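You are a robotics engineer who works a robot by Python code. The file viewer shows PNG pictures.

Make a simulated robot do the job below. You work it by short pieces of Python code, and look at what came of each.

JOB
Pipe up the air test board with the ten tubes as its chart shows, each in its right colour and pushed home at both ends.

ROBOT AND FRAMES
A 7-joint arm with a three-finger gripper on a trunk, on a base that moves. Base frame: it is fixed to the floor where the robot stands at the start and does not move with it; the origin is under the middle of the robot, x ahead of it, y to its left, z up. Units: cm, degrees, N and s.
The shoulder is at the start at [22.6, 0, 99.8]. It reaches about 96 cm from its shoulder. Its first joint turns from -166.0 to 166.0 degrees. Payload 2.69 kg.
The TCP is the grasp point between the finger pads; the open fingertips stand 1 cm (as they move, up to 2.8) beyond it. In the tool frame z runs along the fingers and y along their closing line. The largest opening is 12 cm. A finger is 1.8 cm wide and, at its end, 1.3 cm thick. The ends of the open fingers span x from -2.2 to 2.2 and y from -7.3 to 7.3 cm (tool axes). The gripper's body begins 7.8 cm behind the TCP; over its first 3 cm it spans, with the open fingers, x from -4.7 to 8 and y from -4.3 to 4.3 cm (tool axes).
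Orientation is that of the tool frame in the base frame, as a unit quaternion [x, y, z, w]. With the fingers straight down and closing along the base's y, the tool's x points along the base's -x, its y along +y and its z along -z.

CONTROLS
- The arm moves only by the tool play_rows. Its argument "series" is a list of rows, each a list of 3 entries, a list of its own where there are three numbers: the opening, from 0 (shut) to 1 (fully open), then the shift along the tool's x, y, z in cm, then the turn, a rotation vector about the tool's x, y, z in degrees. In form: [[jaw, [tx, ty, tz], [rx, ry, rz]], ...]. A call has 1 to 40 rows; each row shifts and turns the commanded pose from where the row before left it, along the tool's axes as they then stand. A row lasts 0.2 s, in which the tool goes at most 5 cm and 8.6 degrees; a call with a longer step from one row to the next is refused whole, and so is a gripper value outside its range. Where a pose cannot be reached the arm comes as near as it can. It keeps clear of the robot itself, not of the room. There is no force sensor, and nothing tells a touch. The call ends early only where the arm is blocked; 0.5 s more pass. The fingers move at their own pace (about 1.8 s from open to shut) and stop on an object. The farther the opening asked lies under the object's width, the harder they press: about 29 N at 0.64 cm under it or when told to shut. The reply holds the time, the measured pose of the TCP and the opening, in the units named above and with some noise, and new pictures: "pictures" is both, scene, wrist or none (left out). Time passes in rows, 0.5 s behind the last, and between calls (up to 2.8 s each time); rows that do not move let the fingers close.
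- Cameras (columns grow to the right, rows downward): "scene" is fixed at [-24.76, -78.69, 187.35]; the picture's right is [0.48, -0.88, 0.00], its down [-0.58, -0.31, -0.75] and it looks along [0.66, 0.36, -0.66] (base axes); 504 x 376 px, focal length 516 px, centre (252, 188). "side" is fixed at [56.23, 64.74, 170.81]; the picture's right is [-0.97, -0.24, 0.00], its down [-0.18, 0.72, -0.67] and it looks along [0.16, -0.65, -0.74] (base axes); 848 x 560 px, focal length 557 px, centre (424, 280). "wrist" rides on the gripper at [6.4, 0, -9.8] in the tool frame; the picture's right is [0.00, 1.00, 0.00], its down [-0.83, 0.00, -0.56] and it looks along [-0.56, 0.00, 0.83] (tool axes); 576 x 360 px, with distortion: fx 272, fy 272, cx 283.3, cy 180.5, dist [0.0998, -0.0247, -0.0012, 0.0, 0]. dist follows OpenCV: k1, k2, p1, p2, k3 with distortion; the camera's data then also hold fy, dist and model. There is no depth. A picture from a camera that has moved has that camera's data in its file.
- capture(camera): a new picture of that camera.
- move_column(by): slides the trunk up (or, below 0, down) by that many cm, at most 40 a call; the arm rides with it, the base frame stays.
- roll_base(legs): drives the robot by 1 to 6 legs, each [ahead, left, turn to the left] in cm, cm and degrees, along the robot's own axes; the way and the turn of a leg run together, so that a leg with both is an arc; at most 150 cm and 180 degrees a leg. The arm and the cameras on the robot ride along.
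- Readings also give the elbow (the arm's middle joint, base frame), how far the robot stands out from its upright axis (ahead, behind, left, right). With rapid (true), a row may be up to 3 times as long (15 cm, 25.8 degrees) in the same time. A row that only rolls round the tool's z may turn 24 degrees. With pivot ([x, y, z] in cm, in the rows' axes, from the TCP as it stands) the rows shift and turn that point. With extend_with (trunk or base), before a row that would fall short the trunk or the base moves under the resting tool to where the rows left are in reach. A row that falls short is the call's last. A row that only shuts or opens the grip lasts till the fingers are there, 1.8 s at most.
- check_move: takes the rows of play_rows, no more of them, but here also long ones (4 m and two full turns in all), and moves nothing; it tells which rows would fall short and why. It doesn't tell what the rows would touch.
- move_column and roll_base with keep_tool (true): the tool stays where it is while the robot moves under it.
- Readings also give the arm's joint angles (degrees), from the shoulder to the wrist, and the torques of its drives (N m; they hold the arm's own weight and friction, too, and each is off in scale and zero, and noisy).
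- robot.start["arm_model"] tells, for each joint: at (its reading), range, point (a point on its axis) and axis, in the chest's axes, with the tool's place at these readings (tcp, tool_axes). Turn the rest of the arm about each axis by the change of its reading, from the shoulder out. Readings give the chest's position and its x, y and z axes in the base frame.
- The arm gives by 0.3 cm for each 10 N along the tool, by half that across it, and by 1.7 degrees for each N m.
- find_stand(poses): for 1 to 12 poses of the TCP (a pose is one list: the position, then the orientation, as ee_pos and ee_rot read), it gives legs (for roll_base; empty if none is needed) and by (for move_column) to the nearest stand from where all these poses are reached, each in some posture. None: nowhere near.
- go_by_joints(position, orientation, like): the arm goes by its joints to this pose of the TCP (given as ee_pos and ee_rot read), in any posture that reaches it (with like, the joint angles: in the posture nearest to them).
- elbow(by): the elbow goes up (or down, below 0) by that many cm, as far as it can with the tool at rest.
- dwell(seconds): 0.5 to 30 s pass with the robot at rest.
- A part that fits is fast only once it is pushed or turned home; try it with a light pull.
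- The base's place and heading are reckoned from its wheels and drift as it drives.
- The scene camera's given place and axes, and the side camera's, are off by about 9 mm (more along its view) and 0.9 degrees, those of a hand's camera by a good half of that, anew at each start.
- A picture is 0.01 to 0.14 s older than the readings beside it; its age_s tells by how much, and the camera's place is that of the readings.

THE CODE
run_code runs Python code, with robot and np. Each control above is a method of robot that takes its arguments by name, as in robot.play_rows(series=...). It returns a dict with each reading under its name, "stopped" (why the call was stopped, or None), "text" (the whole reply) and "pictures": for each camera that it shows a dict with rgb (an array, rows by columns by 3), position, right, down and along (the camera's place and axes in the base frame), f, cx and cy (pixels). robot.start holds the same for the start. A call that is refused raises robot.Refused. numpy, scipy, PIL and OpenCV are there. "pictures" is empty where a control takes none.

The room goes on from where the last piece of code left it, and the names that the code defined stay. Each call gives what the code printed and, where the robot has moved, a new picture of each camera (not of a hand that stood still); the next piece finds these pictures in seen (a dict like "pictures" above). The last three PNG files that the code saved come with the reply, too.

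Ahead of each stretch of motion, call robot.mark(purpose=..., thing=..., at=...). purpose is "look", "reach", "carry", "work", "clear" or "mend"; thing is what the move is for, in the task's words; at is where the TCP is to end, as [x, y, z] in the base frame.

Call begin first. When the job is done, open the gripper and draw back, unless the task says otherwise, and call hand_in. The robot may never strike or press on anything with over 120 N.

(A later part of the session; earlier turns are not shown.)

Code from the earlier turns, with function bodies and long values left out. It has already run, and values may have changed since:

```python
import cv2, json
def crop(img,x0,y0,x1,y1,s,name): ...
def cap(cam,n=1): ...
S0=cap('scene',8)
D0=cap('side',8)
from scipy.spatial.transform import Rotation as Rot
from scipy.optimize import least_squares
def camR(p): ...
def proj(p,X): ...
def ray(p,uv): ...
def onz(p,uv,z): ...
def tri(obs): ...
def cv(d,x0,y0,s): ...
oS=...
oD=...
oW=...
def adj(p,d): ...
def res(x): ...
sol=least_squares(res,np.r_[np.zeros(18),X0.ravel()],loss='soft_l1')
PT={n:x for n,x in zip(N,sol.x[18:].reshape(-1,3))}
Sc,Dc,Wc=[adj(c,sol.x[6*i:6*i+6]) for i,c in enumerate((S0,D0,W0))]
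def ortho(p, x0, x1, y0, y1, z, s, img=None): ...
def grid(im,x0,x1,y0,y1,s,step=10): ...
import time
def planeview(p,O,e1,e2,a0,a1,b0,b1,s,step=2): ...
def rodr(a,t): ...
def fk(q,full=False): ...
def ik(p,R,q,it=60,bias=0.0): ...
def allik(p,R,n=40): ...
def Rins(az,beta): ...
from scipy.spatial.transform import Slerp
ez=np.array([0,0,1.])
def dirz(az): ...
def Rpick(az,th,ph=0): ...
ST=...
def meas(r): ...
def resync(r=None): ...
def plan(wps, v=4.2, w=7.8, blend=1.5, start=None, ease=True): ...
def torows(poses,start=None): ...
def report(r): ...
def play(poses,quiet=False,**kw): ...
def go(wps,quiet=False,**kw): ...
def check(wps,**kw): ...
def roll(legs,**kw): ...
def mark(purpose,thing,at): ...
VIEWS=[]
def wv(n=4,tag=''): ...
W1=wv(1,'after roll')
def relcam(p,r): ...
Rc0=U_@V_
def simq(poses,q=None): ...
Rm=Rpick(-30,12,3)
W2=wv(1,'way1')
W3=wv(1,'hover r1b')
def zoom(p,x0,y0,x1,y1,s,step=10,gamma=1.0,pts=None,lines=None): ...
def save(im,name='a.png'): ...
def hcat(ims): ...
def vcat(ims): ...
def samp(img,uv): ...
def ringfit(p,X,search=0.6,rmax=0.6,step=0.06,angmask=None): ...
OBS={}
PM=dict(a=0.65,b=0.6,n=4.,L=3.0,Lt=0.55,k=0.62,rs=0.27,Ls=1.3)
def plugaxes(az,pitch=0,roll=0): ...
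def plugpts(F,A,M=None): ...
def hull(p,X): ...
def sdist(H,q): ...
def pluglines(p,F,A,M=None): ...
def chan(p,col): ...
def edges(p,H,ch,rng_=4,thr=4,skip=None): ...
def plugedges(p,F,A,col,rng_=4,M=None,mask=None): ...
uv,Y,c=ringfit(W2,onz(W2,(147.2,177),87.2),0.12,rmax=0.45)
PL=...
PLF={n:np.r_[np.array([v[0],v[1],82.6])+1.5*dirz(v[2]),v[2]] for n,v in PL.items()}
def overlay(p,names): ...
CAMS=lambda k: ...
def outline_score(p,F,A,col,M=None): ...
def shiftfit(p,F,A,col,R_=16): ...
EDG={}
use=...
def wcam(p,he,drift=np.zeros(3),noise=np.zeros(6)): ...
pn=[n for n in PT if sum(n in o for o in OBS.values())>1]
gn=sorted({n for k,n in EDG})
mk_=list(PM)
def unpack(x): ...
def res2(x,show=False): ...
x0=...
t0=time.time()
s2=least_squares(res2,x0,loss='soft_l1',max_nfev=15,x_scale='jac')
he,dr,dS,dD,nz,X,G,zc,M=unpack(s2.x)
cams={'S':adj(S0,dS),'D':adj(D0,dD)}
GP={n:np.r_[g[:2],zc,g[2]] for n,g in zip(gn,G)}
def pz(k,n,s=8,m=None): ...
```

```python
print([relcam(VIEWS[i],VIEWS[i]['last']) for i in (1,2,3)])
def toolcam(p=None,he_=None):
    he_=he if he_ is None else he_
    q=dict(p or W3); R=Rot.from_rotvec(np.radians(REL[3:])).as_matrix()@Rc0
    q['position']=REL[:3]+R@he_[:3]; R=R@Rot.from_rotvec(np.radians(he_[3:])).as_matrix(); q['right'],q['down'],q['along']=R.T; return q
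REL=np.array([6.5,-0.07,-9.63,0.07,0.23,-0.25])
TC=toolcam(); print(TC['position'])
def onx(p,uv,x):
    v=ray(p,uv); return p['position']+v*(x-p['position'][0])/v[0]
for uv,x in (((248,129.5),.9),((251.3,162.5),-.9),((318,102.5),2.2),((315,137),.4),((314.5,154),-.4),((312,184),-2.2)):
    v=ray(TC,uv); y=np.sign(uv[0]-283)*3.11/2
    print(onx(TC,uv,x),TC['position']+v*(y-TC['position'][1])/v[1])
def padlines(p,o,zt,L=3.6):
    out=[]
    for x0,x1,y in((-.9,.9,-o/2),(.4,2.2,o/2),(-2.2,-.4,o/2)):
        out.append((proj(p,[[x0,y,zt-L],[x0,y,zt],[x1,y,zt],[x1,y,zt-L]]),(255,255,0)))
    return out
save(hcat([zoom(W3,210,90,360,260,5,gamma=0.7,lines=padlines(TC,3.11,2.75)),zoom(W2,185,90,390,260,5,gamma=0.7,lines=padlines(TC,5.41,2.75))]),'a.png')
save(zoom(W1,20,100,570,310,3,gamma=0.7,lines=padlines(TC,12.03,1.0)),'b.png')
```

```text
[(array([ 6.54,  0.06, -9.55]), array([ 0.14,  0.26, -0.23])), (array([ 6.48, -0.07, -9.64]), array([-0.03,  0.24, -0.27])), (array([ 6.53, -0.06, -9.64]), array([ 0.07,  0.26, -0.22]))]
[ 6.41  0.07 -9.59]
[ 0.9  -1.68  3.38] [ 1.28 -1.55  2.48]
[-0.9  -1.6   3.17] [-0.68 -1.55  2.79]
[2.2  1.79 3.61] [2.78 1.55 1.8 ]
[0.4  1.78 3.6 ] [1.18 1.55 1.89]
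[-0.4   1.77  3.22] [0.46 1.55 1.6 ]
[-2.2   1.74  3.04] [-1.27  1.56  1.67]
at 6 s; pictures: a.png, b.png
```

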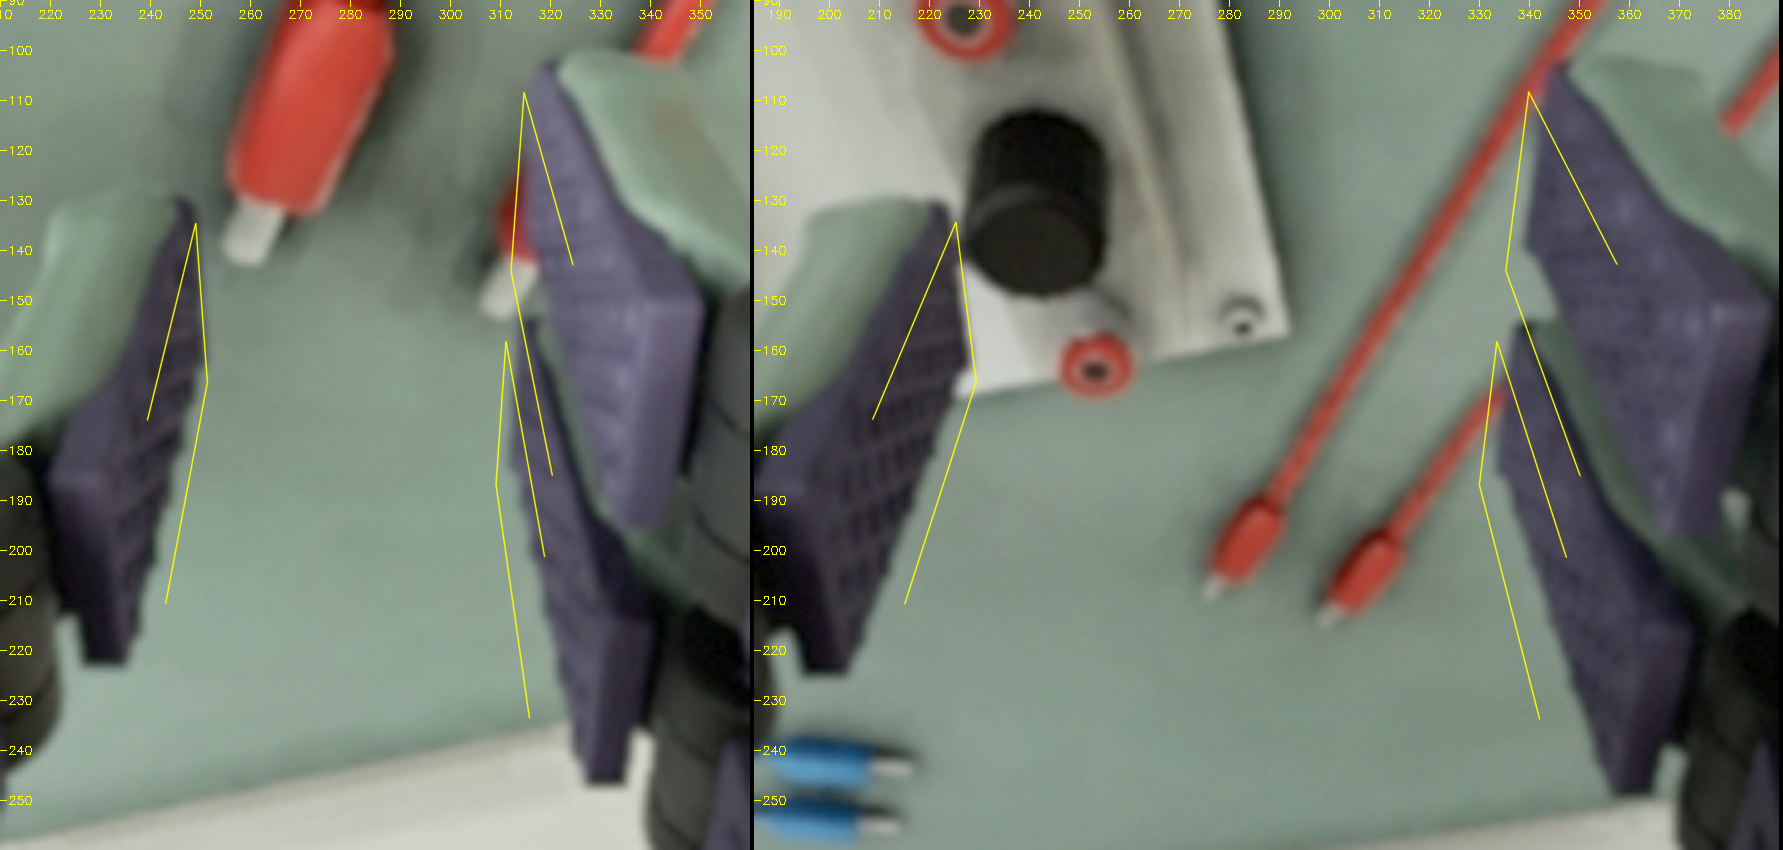

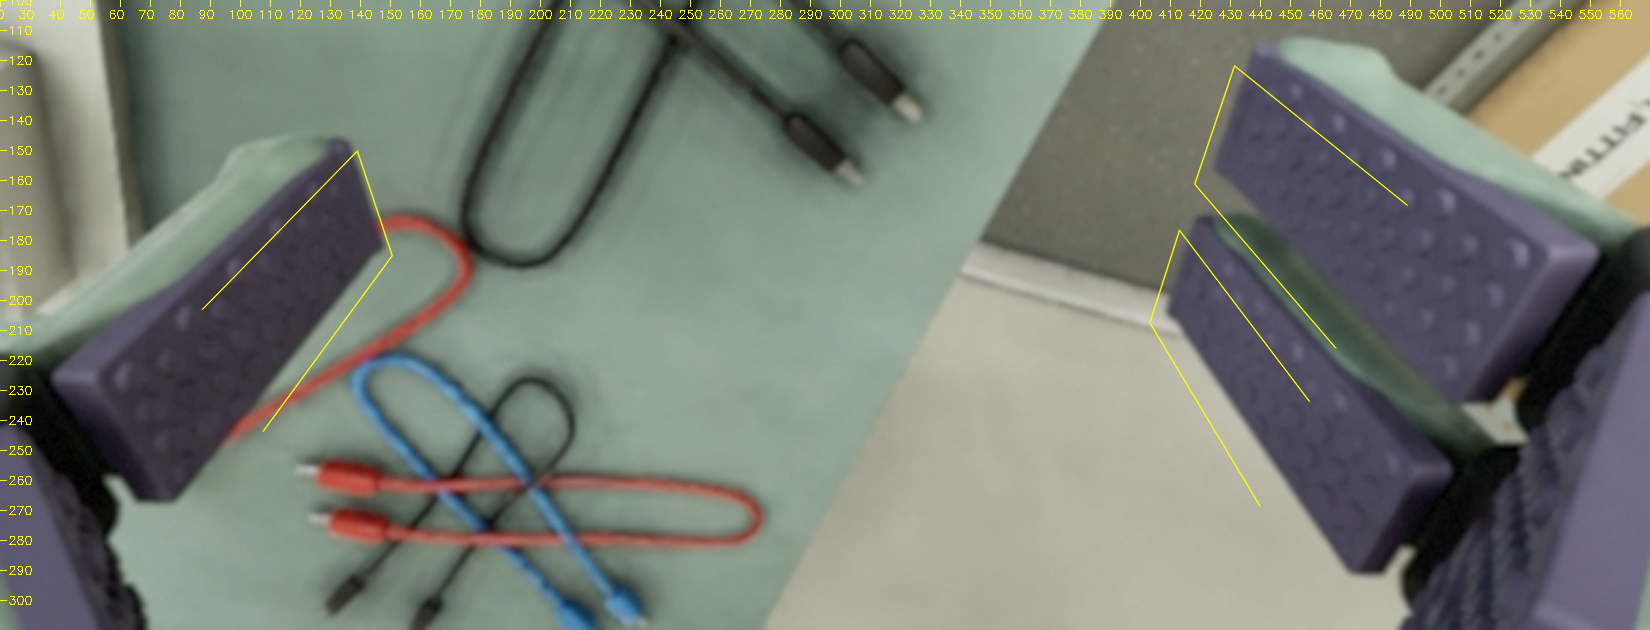

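```python
FO={12.03:[(136,146),(148.5,182),(439,114.5),(424.5,158),(419.5,172),(408.5,203)],
5.41:[(223.5,130.3),(228,163.5),(343,102.5),(338.7,139),(337,154),(333.5,184)],
3.11:[(248,129.5),(251.3,162.5),(318,102.5),(315,137.5),(314.5,154),(312,184)]}
def fres(he_,f):
    tc=toolcam(he_=he_); r=[]
    for (o,uv),zt in zip(FO.items(),f[:3]):
        h=o/2+f[3]; X=[[f[4],-h,zt],[-f[4],-h,zt],[f[5]+f[4],h,zt],[f[5]-f[4],h,zt],[-f[5]+f[4],h,zt],[-f[5]-f[4],h,zt]]
        r.append(((proj(tc,X)-uv)/0.7).ravel())
    r.append([(f[0]-1)/.08,(f[1]-2.75)/.08,(f[2]-2.78)/.06,f[3]/.05,(f[4]-.9)/.03,(f[5]-1.3)/.04])
    return np.concatenate(r)
f0=np.array([1,2.75,2.78,0,.9,1.3])
s3=least_squares(lambda x:np.r_[fres(x[:6],x[6:]),x[:6]/.35],np.r_[np.zeros(6),f0]); print(s3.x,s3.cost,toolcam(he_=s3.x[:6])['position'])
t0=time.time(); s4=least_squares(lambda x:np.r_[res2(x[:-6]),fres(x[:6],x[-6:])],np.r_[s2.x,s3.x[6:]],loss='soft_l1',max_nfev=15,x_scale='jac'); print(time.time()-t0,s4.cost)
he,dr,dS,dD,nz,X,G,zc,M=unpack(s4.x[:-6]); print('he',he,'dr',dr,dS,dD,nz,zc,{k:round(float(v),3) for k,v in M.items()},s4.x[-6:],toolcam()['position'])
for n,x in zip(pn,X): print(n,x,end=' ')
print(G[gn.index('r1b')]); print(fres(he,s4.x[-6:])*.7)
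```

```text
[ 0.14  0.16  0.34 -0.1  -0.14  0.35  1.    2.73  2.79  0.06  0.9   1.3 ] 13.216542991872885 [ 6.18  0.07 -9.44]
20.036251306533813 130.51328234451643
he [ 0.11  0.2   0.34  0.08 -0.03  0.35] dr [0.12 0.06 0.13] [ 0.29  1.26 -0.42  0.51  0.75  0.41] [-0.47 -0.19 -0.15 -0.36 -0.49 -0.24] [[-0.   -0.    0.03  0.01  0.06 -0.01]
 [ 0.   -0.    0.01  0.   -0.01  0.04]
 [-0.02  0.01  0.01  0.04 -0.02 -0.03]
 [ 0.02 -0.01 -0.05 -0.26  0.   -0.  ]] 82.98100733345856 {'a': 0.598, 'b': 0.489, 'n': 8.24, 'L': 2.918, 'Lt': 0.55, 'k': 0.634, 'rs': 0.168, 'Ls': 1.454} [1.   2.73 2.78 0.06 0.9  1.3 ] [ 6.14  0.04 -9.46]
1A [65.6  -9.19 87.35] 2A [ 63.6  -15.02  87.35] 3A [ 61.63 -20.87  87.35] AIR [69.08  7.25 87.43] FA [ 71.49 -26.02  87.73] GA [77.68 -7.51 87.73] IN [88.61  0.59 87.94] LA [ 74.61 -16.75  87.73] OUT [81.08  3.15 87.94] P [66.2  -2.03 87.35] SA [ 68.37 -35.27  87.73] sFL [92.36  2.21 83.74] sFR [ 76.45 -44.96  83.6 ] sNL [64.15 11.74 83.35] [100.96  -3.15 -55.04]
[-0.28 -0.13 -0.3  -0.03 -0.33  0.31 -0.05 -1.9  -0.43  0.08  0.07  1.    0.48 -0.25  0.46 -0.41  0.85 -0.15  0.28  0.61  0.1   0.24 -0.1  -0.16
  0.37  0.23 -0.3   0.11 -0.07 -0.23  0.17  1.81 -0.39 -0.13  0.02 -0.66  0.02 -0.17  0.02  0.85  0.09  0.09]
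at 6 s; pictures: none, as the robot has not moved
```

```python
HE=he.copy(); DR=dr.copy(); Dc=adj(D0,dD); Sc=adj(S0,dS); ZC=float(zc)
PM.update(a=0.6,b=0.52,n=6,L=2.92,Lt=0.55,k=0.63,rs=0.24,Ls=1.5)
for n,x in zip(pn,X): PT[n]=x.copy()
def wc(p): return wcam(p,HE)
def toRob(X,dr_=None):
    d=DR if dr_ is None else dr_; c=np.array([70,0,0.]); return rodr(ez,-np.radians(d[2]))@(np.array(X)-c-[d[0],d[1],0])+c
def toMap(X,dr_=None):
    d=DR if dr_ is None else dr_; c=np.array([70,0,0.]); return rodr(ez,np.radians(d[2]))@(np.array(X)-c)+c+[d[0],d[1],0]
def fixedcam(name):
    p=cap(name); q=dict(Dc if name=='side' else Sc); q['rgb']=p['rgb']
    q['position']=toRob(q['position']); Z=rodr(ez,-np.radians(DR[2]))
    for k in('right','down','along'): q[k]=Z@q[k]
    return q
def fitplug(cams_,F,az,col,free='xya',pitch=0,roll=0,shift=0,masks=None,it=3):
    x=np.array([F[0],F[1],F[2],az,pitch,roll],float); idx=['xyzapr'.index(c) for c in free]
    for k in range(it):
        A=plugaxes(*x[3:]); E=[]
        for i,p in enumerate(cams_):
            q=shiftfit(p,x[:3],A,col,shift) if (shift and k==0) else p
            E.append(plugedges(q,x[:3],A,col,4 if k==0 else 2.5,mask=None if masks is None else masks[i]))
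        def rs(v):
            y=x.copy(); y[idx]=v; PP=plugpts(y[:3],plugaxes(*y[3:])); r=[]
            for p,ee in zip(cams_,E):
                for e,Xp in zip(ee,PP):
                    if len(e): r.append(sdist(hull(p,Xp),e))
            return np.concatenate(r)
        s=least_squares(rs,x[idx],loss='soft_l1',f_scale=0.5,x_scale=np.array([.1,.1,.1,2,2,2])[idx]); x[idx]=s.x
    return x,float(np.sqrt(np.mean(s.fun**2))),E
def showplug(p,x,s=6,m=25,extra=None):
    L=pluglines(p,x[:3],plugaxes(*x[3:])); uv=np.vstack([l[0] for l in L]); lo=uv.min(0)-m; hi=uv.max(0)+m
    return zoom(p,lo[0],lo[1],hi[0],hi[1],s,step=10,lines=L+(extra or []),gamma=0.7)
ZT=2.75
def Ftool(th,a=3.3,h=0.5):
    t=np.radians(th); return np.array([2.2-a*np.cos(t)-h*np.sin(t),0,ZT+a*np.sin(t)-h*np.cos(t)])
g=G[gn.index('r1b')]
x,e,E=fitplug([wc(W3)],toRob([g[0],g[1],ZC]),g[2],'r',shift=4); print(x,e)
TH=20; Rp=Rpick(x[3],TH); pp=x[:3]-Rp@Ftool(TH); print(pp)
mark('reach','red tube',pp)
r=go([(pp+[0,0,2],Rp,0.22),(pp+[0,0,0.5],Rp)],v=2.5,blend=0.6)
W4=wv(1,'low r1b')
x2,e,E=fitplug([wc(W4)],x[:3],x[3],'r',shift=6); print(x2,e)
x3,e,E=fitplug([wc(W3),wc(W4),wc(W2)],x2[:3],x2[3],'r',free='xyza'); print(x3,e)
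save(showplug(wc(W4),x2,8,35),'a.png')
```

```text
[100.83  -3.2   82.98 -55.04   0.     0.  ] 0.4485163703201581
[99.59 -1.42 85.82]
t 7.8 pos [99.55 -1.46 86.45] err [-0.04 -0.04  0.13] rot err [ 0.02 -0.27  0.02] open 2.62 stopped None
  q [57.9, 101.5, -87.4, 97.4, -98.3, 92.4, -85.8] elbow [65.15, -15.11, 107.39] chest z 99.72
[100.86  -3.09  82.98 -54.27   0.     0.  ] 0.6936236979870515
[100.98  -3.28  82.78 -54.45   0.     0.  ] 0.5641243125595841
at 8 s; pictures: scene, wrist, side, a.png
```

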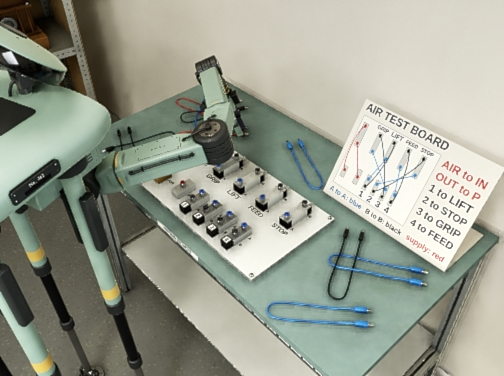

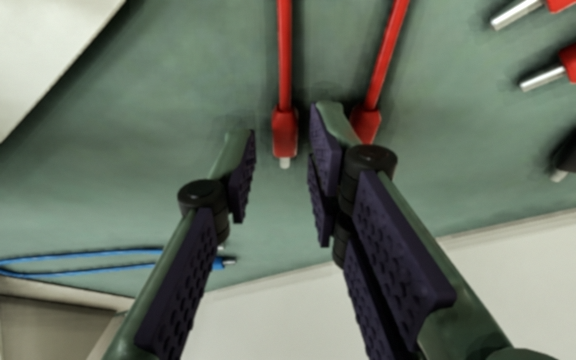

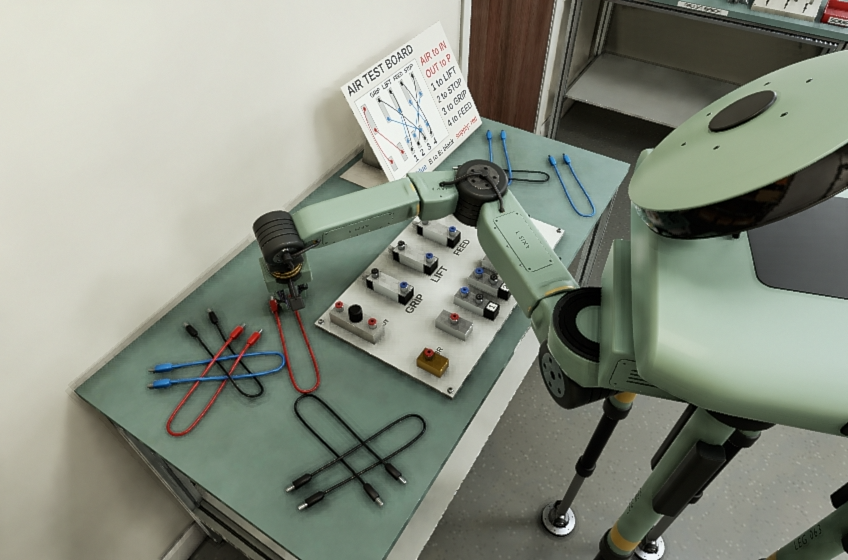

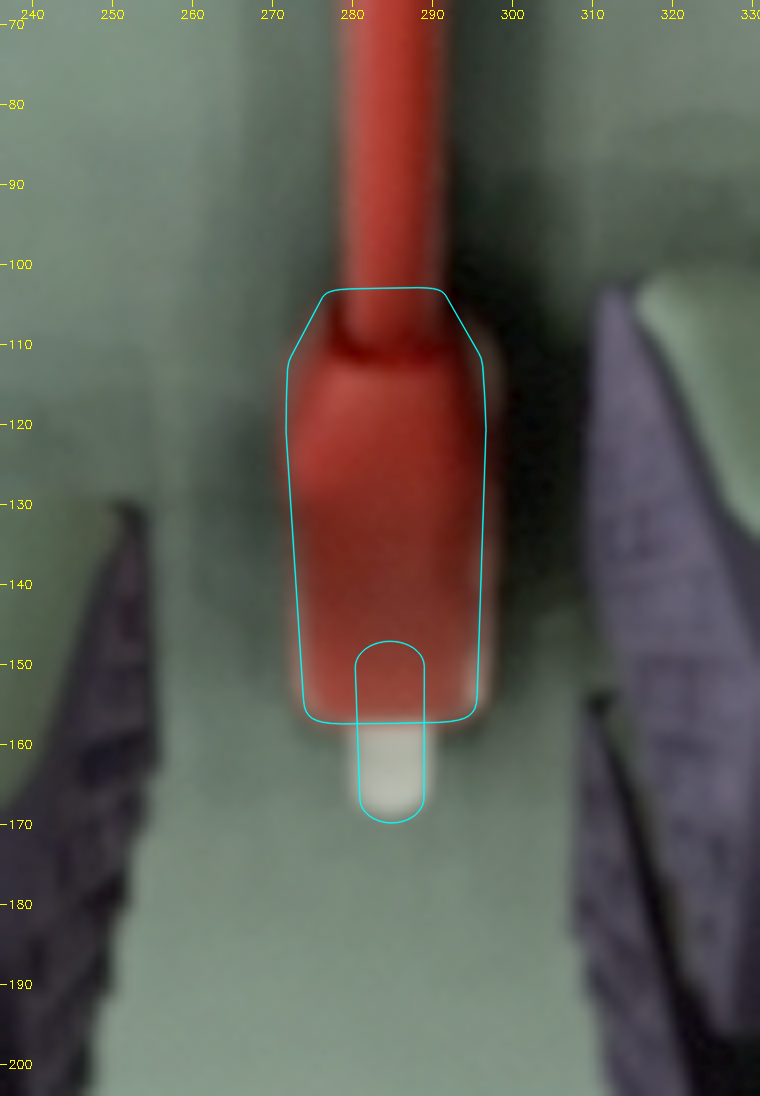

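```python
RELR=Rot.from_rotvec(np.radians(REL[3:])).as_matrix()@Rc0
def camtcp(p):
    R=camR(p)@RELR.T; return p['position']-R@REL[:3],R
def wv(n=1,tag=''):
    p=cap('wrist',1); p['epoch']=ST['epoch']; p['tag']=tag; p['last']={k:v for k,v in ST['last'].items() if k!='pictures'}; p['cmd']=(ST['p'].copy(),ST['R'].copy()); p['DR']=DR.copy(); VIEWS.append(p)
    t,R=camtcp(p); print('  view',len(VIEWS)-1,tag,'cam-cmd',t-ST['p'],np.degrees(Rot.from_matrix(R@ST['R'].T).as_rotvec()))
    return p
def cmdcam(p,pose=None):
    t,R=pose or p['cmd']; tc=toolcam(p,HE); q=dict(tc); q['position']=t+R@tc['position']
    for k in('right','down','along'): q[k]=R@tc[k]
    return q
W4['cmd']=(ST['p'].copy(),ST['R'].copy()); t,R=camtcp(W4); print(t-ST['p'],np.degrees(Rot.from_matrix(R@ST['R'].T).as_rotvec()))
tq0=ST['last']['joint torques']
r=go([(pp+[0,0,-0.2],Rp)],v=0.4,ease=False)
W5=wv(1,'at r1b'); print(tq0,r['joint torques'])
xa,e,E=fitplug([cmdcam(W4)],x2[:3],x2[3],'r',shift=3); print(xa,e)
xb,e,E=fitplug([cmdcam(W5)],xa[:3],xa[3],'r',free='z',shift=3); print(xb,e)
save(hcat([zoom(W4,240,80,340,200,7,gamma=.7),zoom(W5,240,80,340,200,7,gamma=.7)]),'a.png')
```

```text
[-0.12  0.06  0.19] [ 0.15 -0.29 -0.09]
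t 8.4 pos [99.55 -1.36 85.58] err [-0.04  0.06 -0.04] rot err [ 0.12 -0.32  0.04] open 2.62 stopped None
  q [57.9, 101.0, -88.0, 97.8, -98.9, 92.0, -85.4] elbow [64.95, -15.33, 106.82] chest z 99.71
  view 5 at r1b cam-cmd [ 0.01 -0.05  0.26] [ 0.07 -0.35  0.06]
[-0.32, 18.99, 9.84, -3.06, -0.5, 0.05, 0.08] [0.45, 18.74, 10.13, -2.46, -0.65, -0.08, 0.08]
[100.84  -2.97  82.98 -54.28   0.     0.  ] 0.7051190840111562
[100.84  -2.97  83.01 -54.28   0.     0.  ] 0.7314463599139502
at 8 s; pictures: scene, wrist, side, a.png
```

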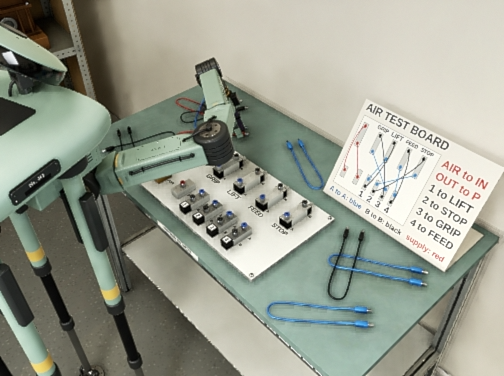

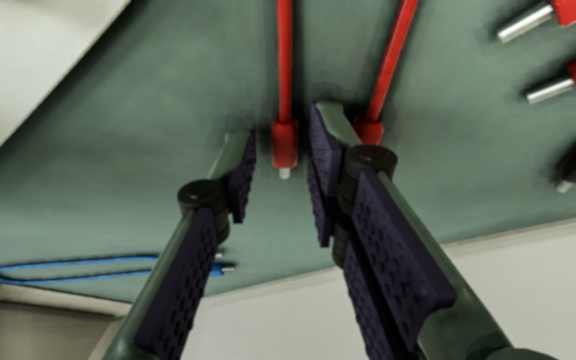

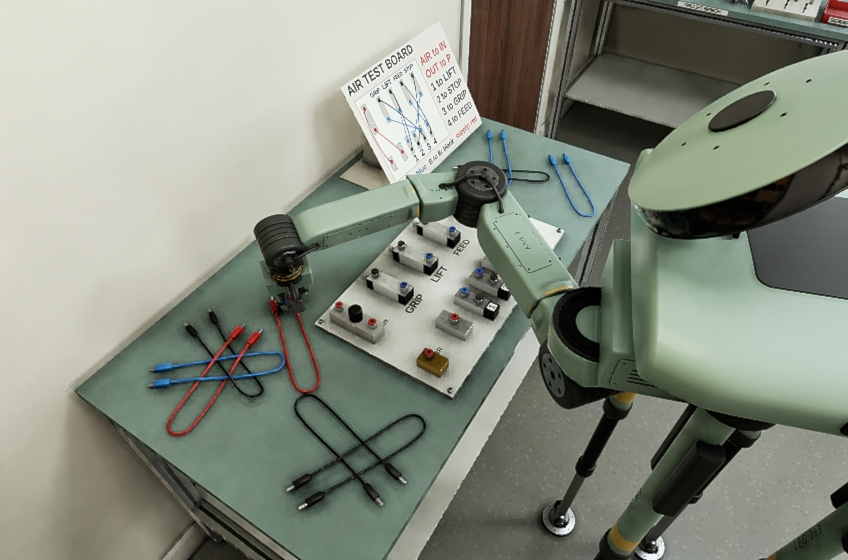

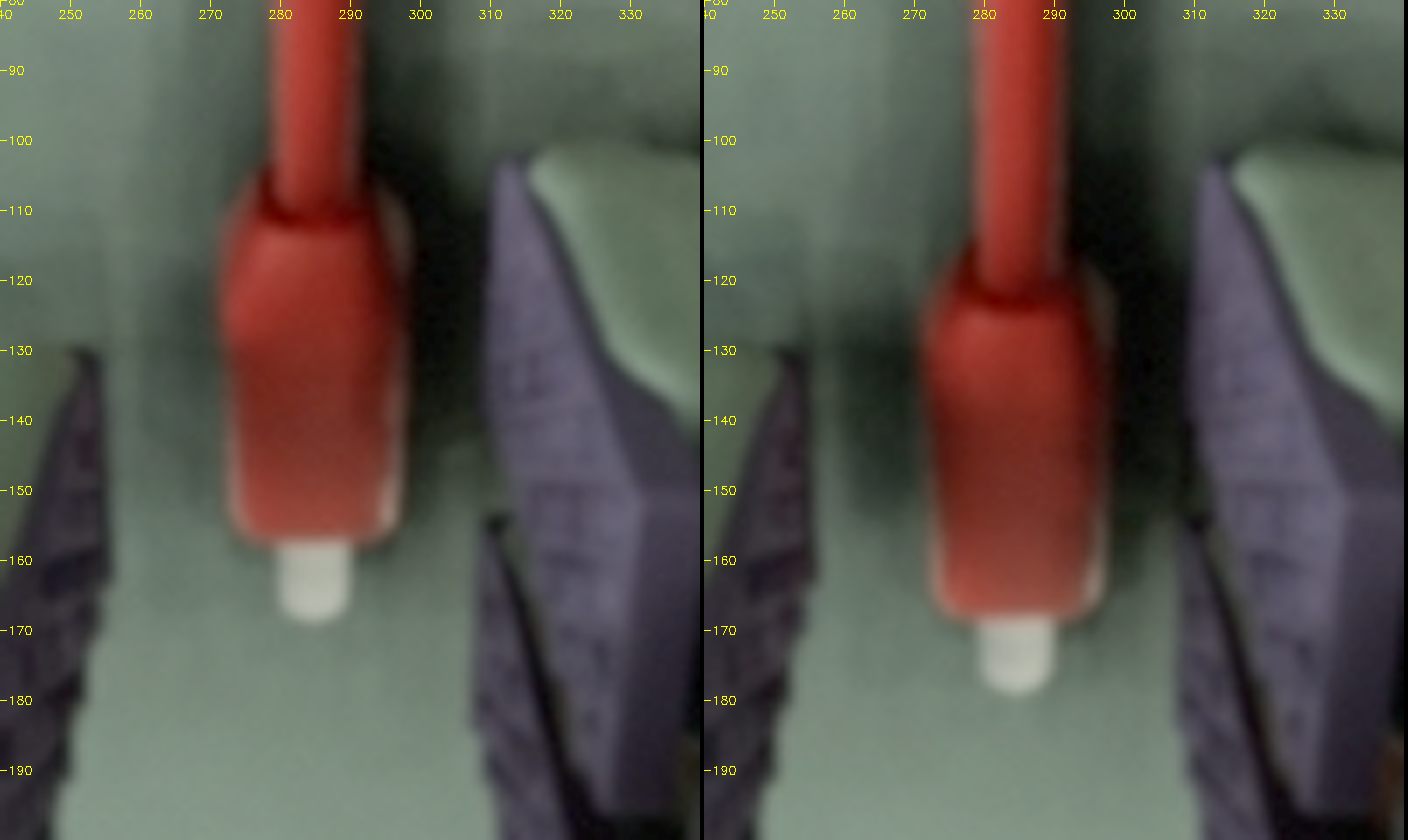

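```python
tq0=ST['last']['joint torques']
r=go([(pp+[0,0,-0.5],Rp)],v=0.3,ease=False)
W6=wv(1,'at r1b 2'); print(tq0,r['joint torques'])
xb,e,E=fitplug([cmdcam(W6)],xa[:3],xa[3],'r',free='z',shift=3); print(xb,e)
save(hcat([zoom(W5,240,80,340,200,7,gamma=.7),zoom(W6,240,80,340,200,7,gamma=.7)]),'a.png')
```

```text
t 8.9 pos [99.47 -1.32 85.46] err [-0.12  0.1   0.14] rot err [ 0.12 -0.32  0.04] open 2.62 stopped None
  q [57.8, 100.8, -88.2, 97.7, -99.1, 91.8, -85.3] elbow [65.0, -15.56, 107.07] chest z 99.71
  view 6 at r1b 2 cam-cmd [0.07 0.13 0.23] [ 0.17 -0.29  0.02]
[0.45, 18.74, 10.13, -2.46, -0.65, -0.08, 0.08] [0.03, 19.31, 9.97, -2.07, -0.51, -0.01, 0.09]
[100.84  -2.97  82.98 -54.28   0.     0.  ] 1.1808629742244692
at 9 s; pictures: scene, wrist, side, a.png
```

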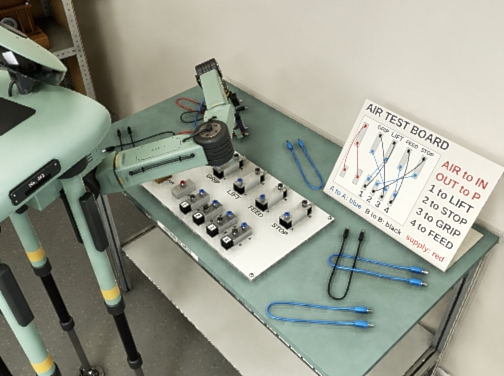

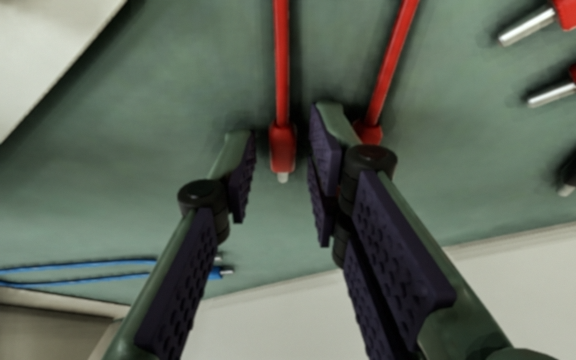

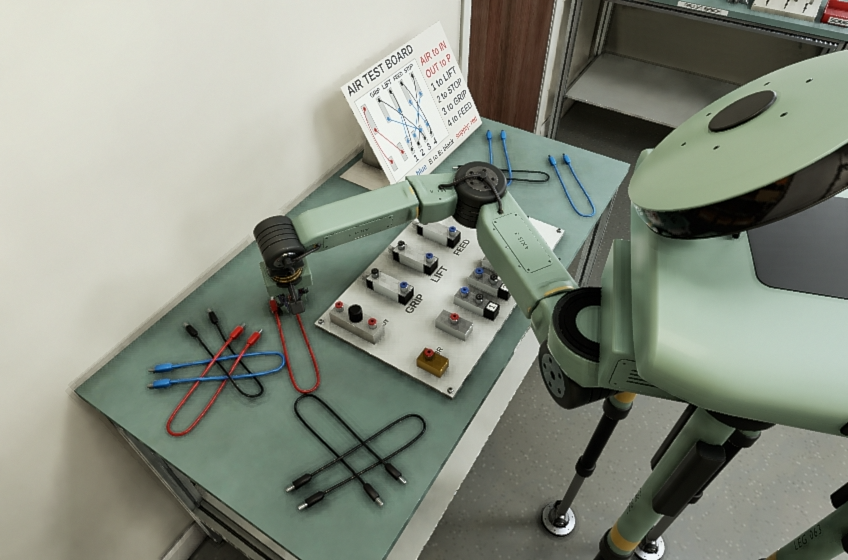

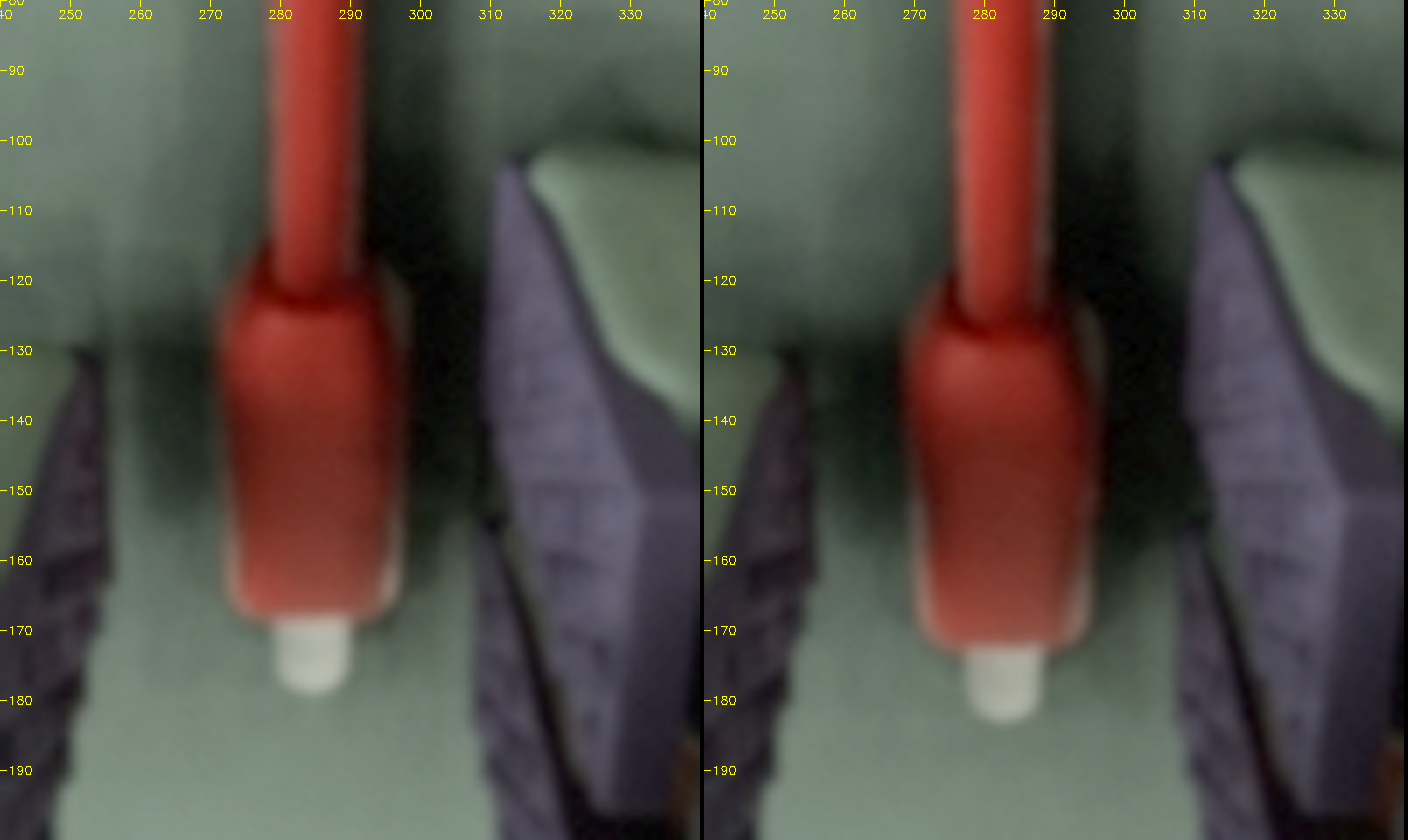

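```python
W2['cmd']=(np.array([80,8,101.]),Rm); Rp0=Rpick(-33,18,6); W3['cmd']=(np.array([100.5,-2.4,82.67])-Rp0@np.array([0.3,0,2.3])+[-1.5,1,5],Rp0)
for vs in ((W3,W5),(W2,W3,W4,W5,W6)):
    xx,e,E=fitplug([cmdcam(w) for w in vs],xa[:3],xa[3],'r',free='xyza',shift=4); print(xx,e,Rp.T@(xx[:3]-ST['p']))
    xx,e,E=fitplug([wc(w) for w in vs],xa[:3],xa[3],'r',free='xyza',shift=4); print(xx,e,Rp.T@(xx[:3]-ST['p']-[0,0,.2]))
r=play([(ST['p'],ST['R'],0.0)])
W7=wv(1,'shut r1b'); print(r['joint torques'])
save(hcat([zoom(W6,240,80,340,200,7,gamma=.7),zoom(W7,240,80,340,200,7,gamma=.6)]),'a.png')
```

```text
[101.25  -3.6   82.45 -54.53   0.     0.  ] 0.6926805453902616 [-1.59  0.11  3.63]
[101.11  -3.42  82.79 -54.76   0.     0.  ] 0.8995425329746655 [-1.43  0.1   3.42]
[101.2   -3.56  82.46 -54.16   0.     0.  ] 0.8136607591951532 [-1.54  0.1   3.6 ]
[101.12  -3.41  82.72 -54.25   0.     0.  ] 0.9140690061260976 [-1.4   0.12  3.49]
t 9.9 pos [99.46 -1.32 85.47] err [-0.13  0.1   0.15] rot err [ 0.02 -0.27  0.02] open 1.31 stopped None
  q [57.8, 100.8, -88.2, 97.7, -99.1, 91.8, -85.3] elbow [65.0, -15.56, 107.07] chest z 99.71
  view 7 shut r1b cam-cmd [0.07 0.13 0.23] [ 0.18 -0.3   0.03]
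[-0.01, 18.66, 9.76, -2.4, -0.53, 0.02, 0.05]
at 10 s; pictures: scene, wrist, side, a.png
```

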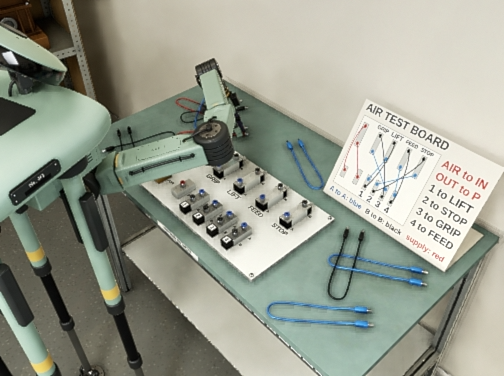

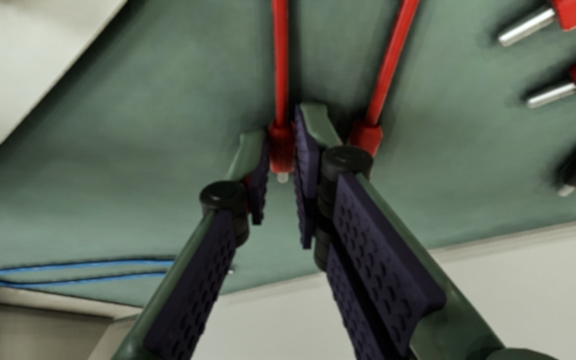

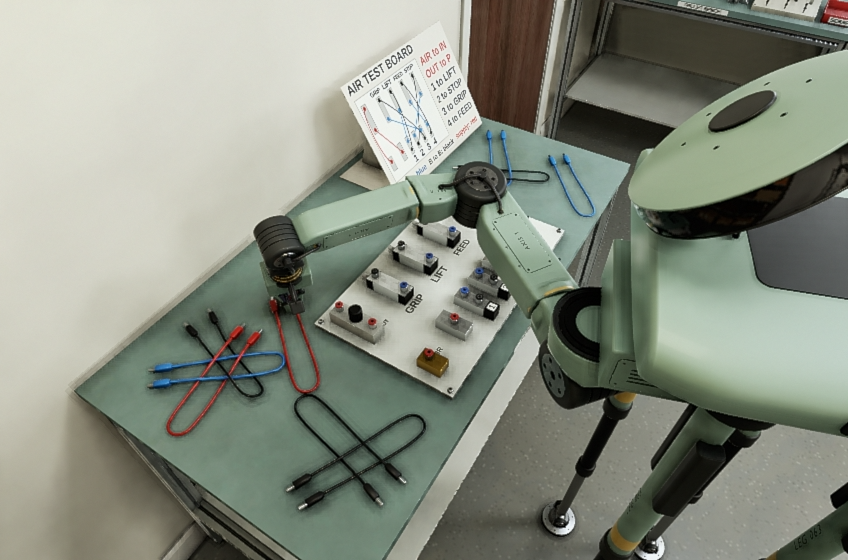

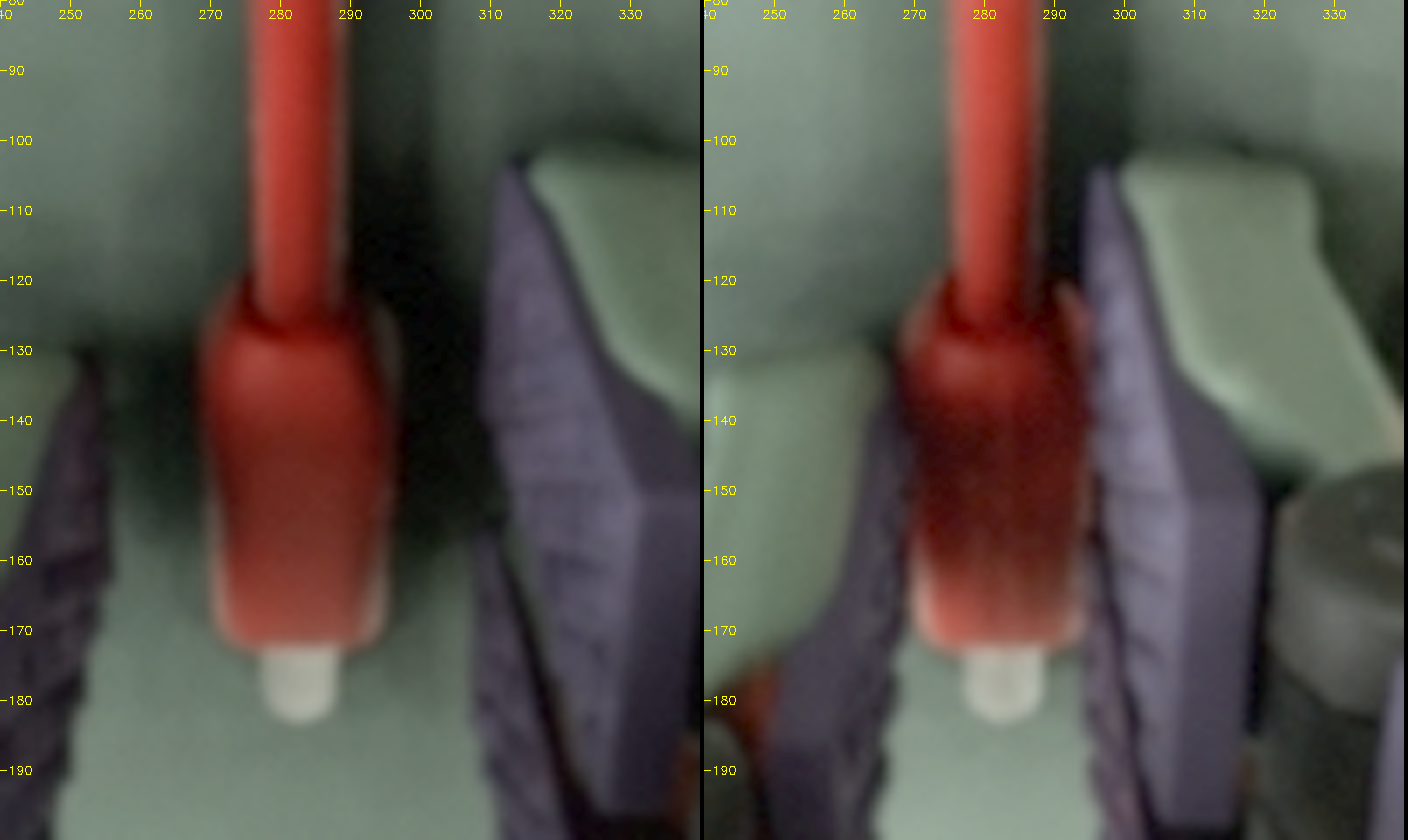

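```python
Ft=np.array([-1.45,0,3.5]); At=np.array([-np.cos(np.radians(TH)),0,np.sin(np.radians(TH))])
Ri=Rins(71,TH); pin=toRob(PT['IN'])-Ri@Ft; print(pin)
def rmid(Ra,Rb,t): return Slerp([0,1],Rot.from_matrix([Ra,Rb]))(t).as_matrix()
mark('carry','red tube',pin)
p1=ST['p']+[-1,0.5,5]; p2=np.array([95,-0.5,97.])
r=go([(p1,Rp),(p2,rmid(Rp,Ri,0.5))])
W8=wv(1,'lifted r1b')
D1=fixedcam('side'); S1=fixedcam('scene')
save(hcat([zoom(D1,200,200,420,420,4,step=20),zoom(S1,140,50,290,180,5,step=20)]),'a.png')
save(hcat([zoom(W7,240,80,340,200,7,gamma=.6),zoom(W8,240,80,340,200,7,gamma=.6)]),'b.png')
```

```text
[87.58 -2.15 90.5 ]
t 12.3 pos [94.83 -0.46 97.06] err [-0.17  0.04  0.06] rot err [-0.03 -0.05  0.17] open 1.31 stopped None
  q [67.3, 93.1, -66.2, 86.7, -65.9, 96.7, -74.2] elbow [59.91, -18.95, 103.22] chest z 99.69
  view 8 lifted r1b cam-cmd [-0.13 -0.15 -0.01] [ 0.08 -0.23  0.01]
at 13 s; pictures: scene, wrist, side, a.png, b.png
```

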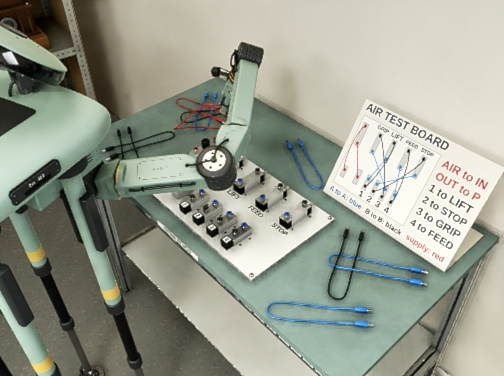

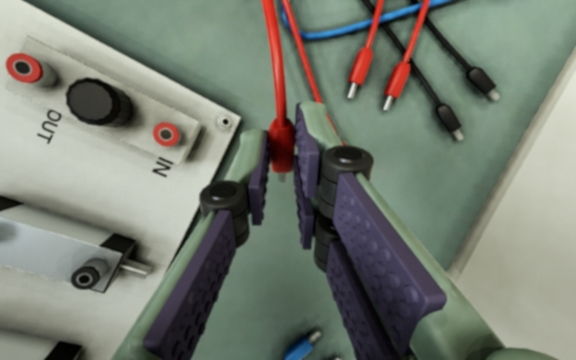

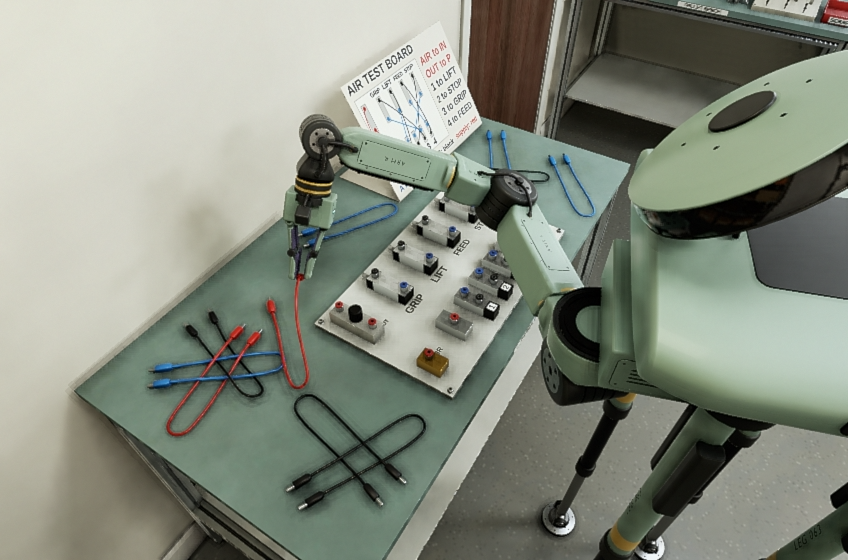

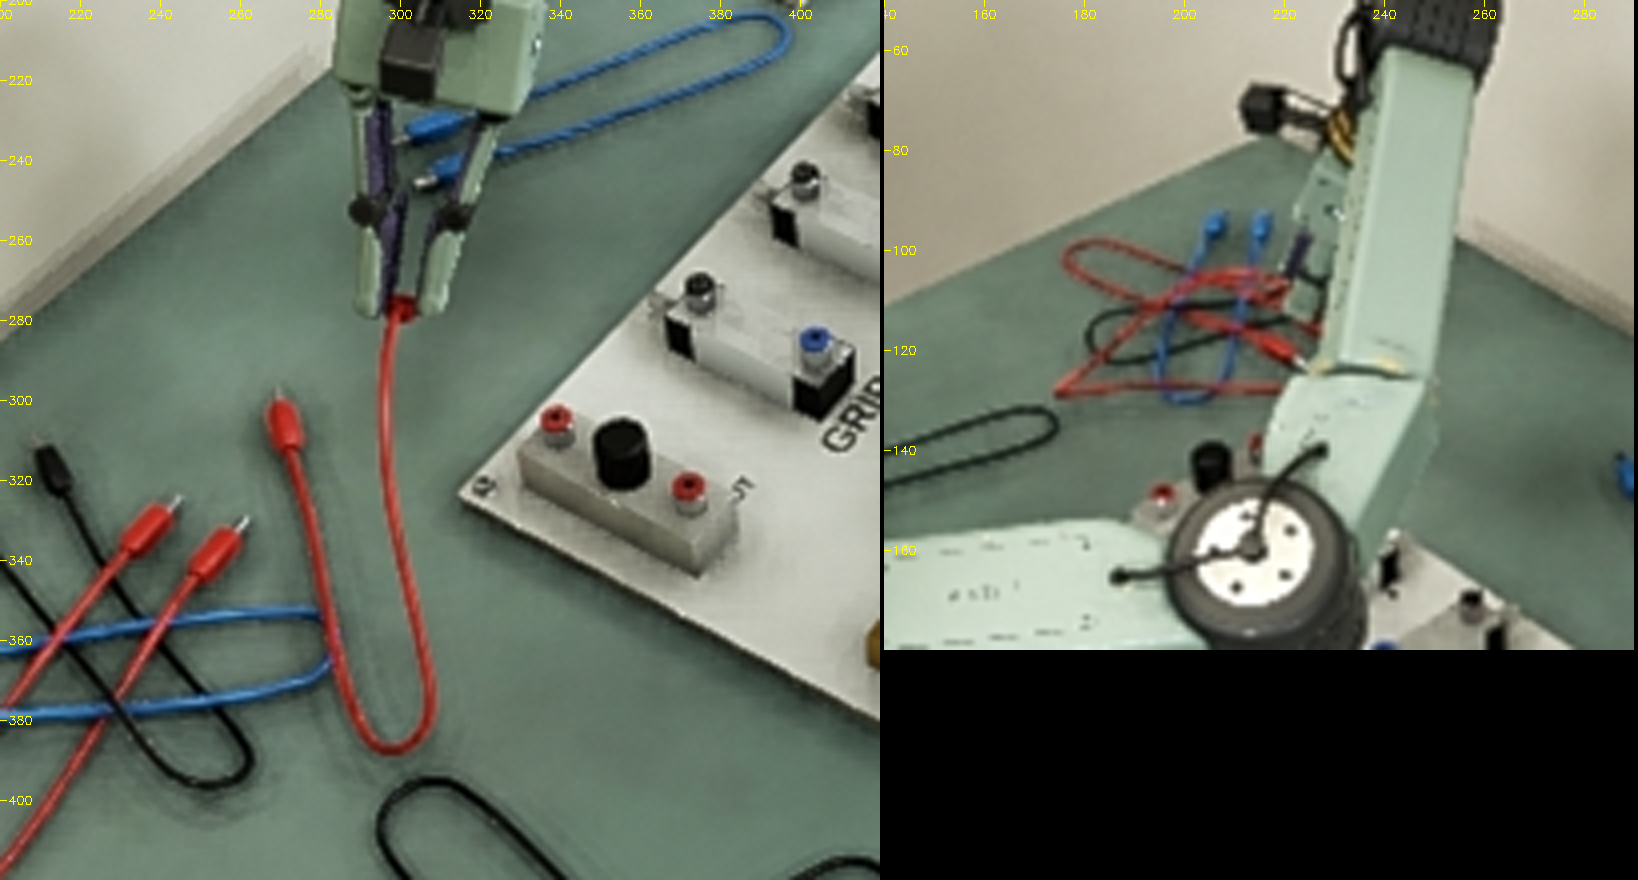

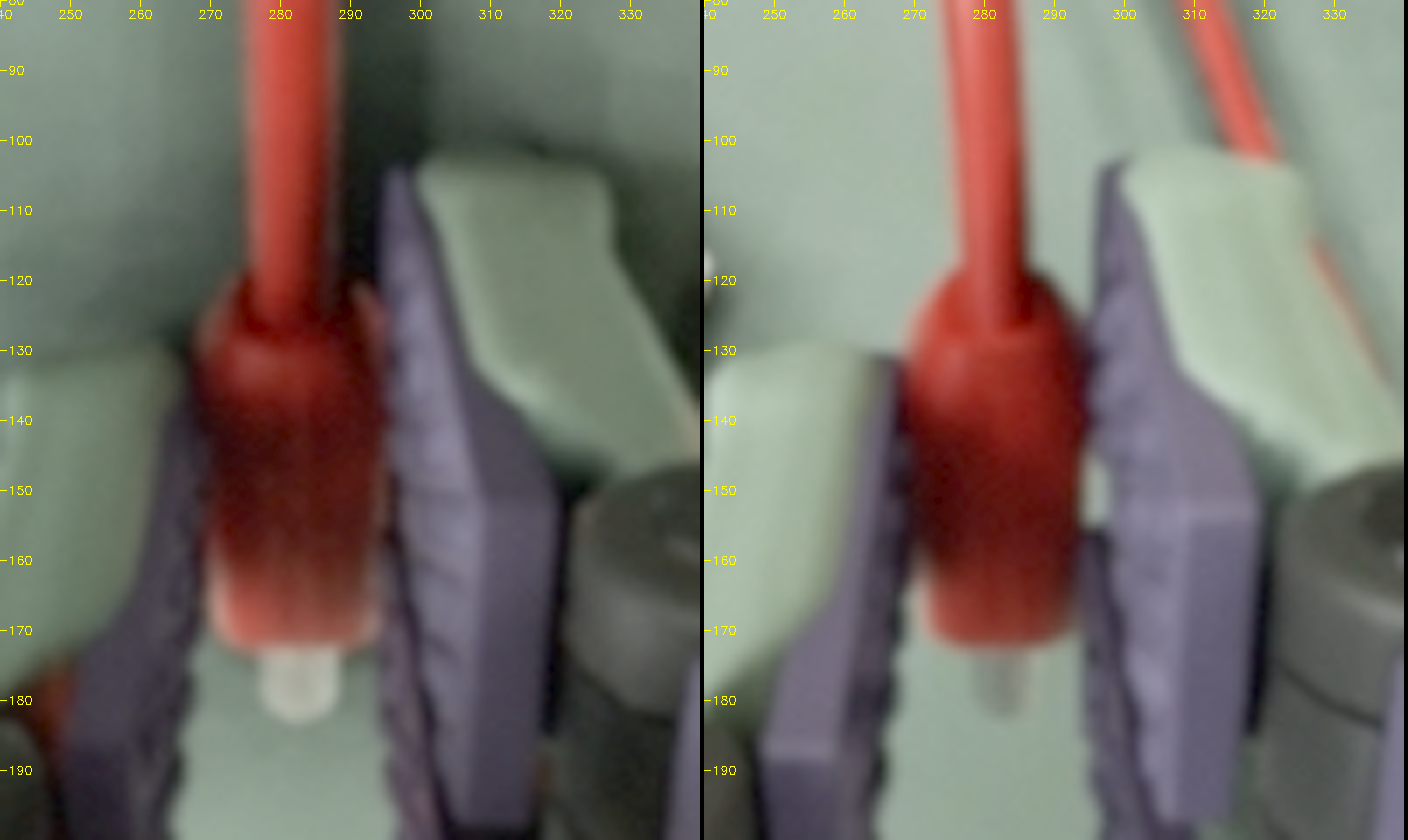

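```python
r=go([(pin+[0,0,4.0],Ri)])
W9=wv(1,'over IN')
D1=fixedcam('side'); S1=fixedcam('scene')
save(hcat([zoom(D1,220,200,420,400,5,step=20),zoom(S1,140,50,290,180,4,step=20)]),'a.png')
c=wc(W9); pts=proj(c,[toRob(PT[n]) for n in('IN','OUT','AIR')])
save(zoom(W9,200,90,370,280,6,gamma=.6,pts=pts),'b.png')
```

```text
STOPPED: t: 14.6
ee_pos: [89.34, -1.53, 95.31]
ee_rot: [0.669, 0.56, 0.407, -0.27]
opening: 1.31
joint angles: [81.5, 74.0, -62.6, 96.3, -53.1, 87.1, -60.6]
joint torques: [-1.22, 15.43, 9.22, 1.13, 1.22, -0.87, 0.05]
elbow: [51.72, -21.42, 91.3]
joints allow a turn about the tool's z of: [200.0, -120.0]
trunk travel left (down, up): [-57.5, 3.8]
robot x, y, heading: [20.62, 12.81, -0.0]
stands out: [71.3, 30.6, 30.6, 41.7]
chest position: [33.21, 13.03, 99.92]
chest axes: [[1.0, -0.003, 0.0009], [0.003, 1.0, -0.001], [-0.0009, 0.001, 1.0]]
stopped in row 8: the arm was blocked; the commanded pose is now the measured one
t 14.6 pos [89.34 -1.53 95.31] err [1.76 0.62 0.81] rot err [-12.71  -1.97   5.25] open 1.31 stopped stopped in row 8: the arm was blocked; the commanded pose is now the measured one
  q [81.5, 74.0, -62.6, 96.3, -53.1, 87.1, -60.6] elbow [51.72, -21.42, 91.3] chest z 99.92
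Traceback (most recent call last):
  File "code24", line 2, in <module>
    r=go([(pin+[0,0,4.0],Ri)])
  File "code8", line 65, in go
    def go(wps,quiet=False,**kw): return play(plan(wps,**kw),quiet)
                                         ~~~~^^^^^^^^^^^^^^^^^^^^^^
  File "code8", line 62, in play
    print('STOPPED:',r['text']); report(r); resync(r); raise RuntimeError('stopped')
                                                       ^^^^^^^^^^^^^^^^^^^^^^^^^^^^^
RuntimeError: stopped
at 15 s; pictures: scene, wrist, side
```

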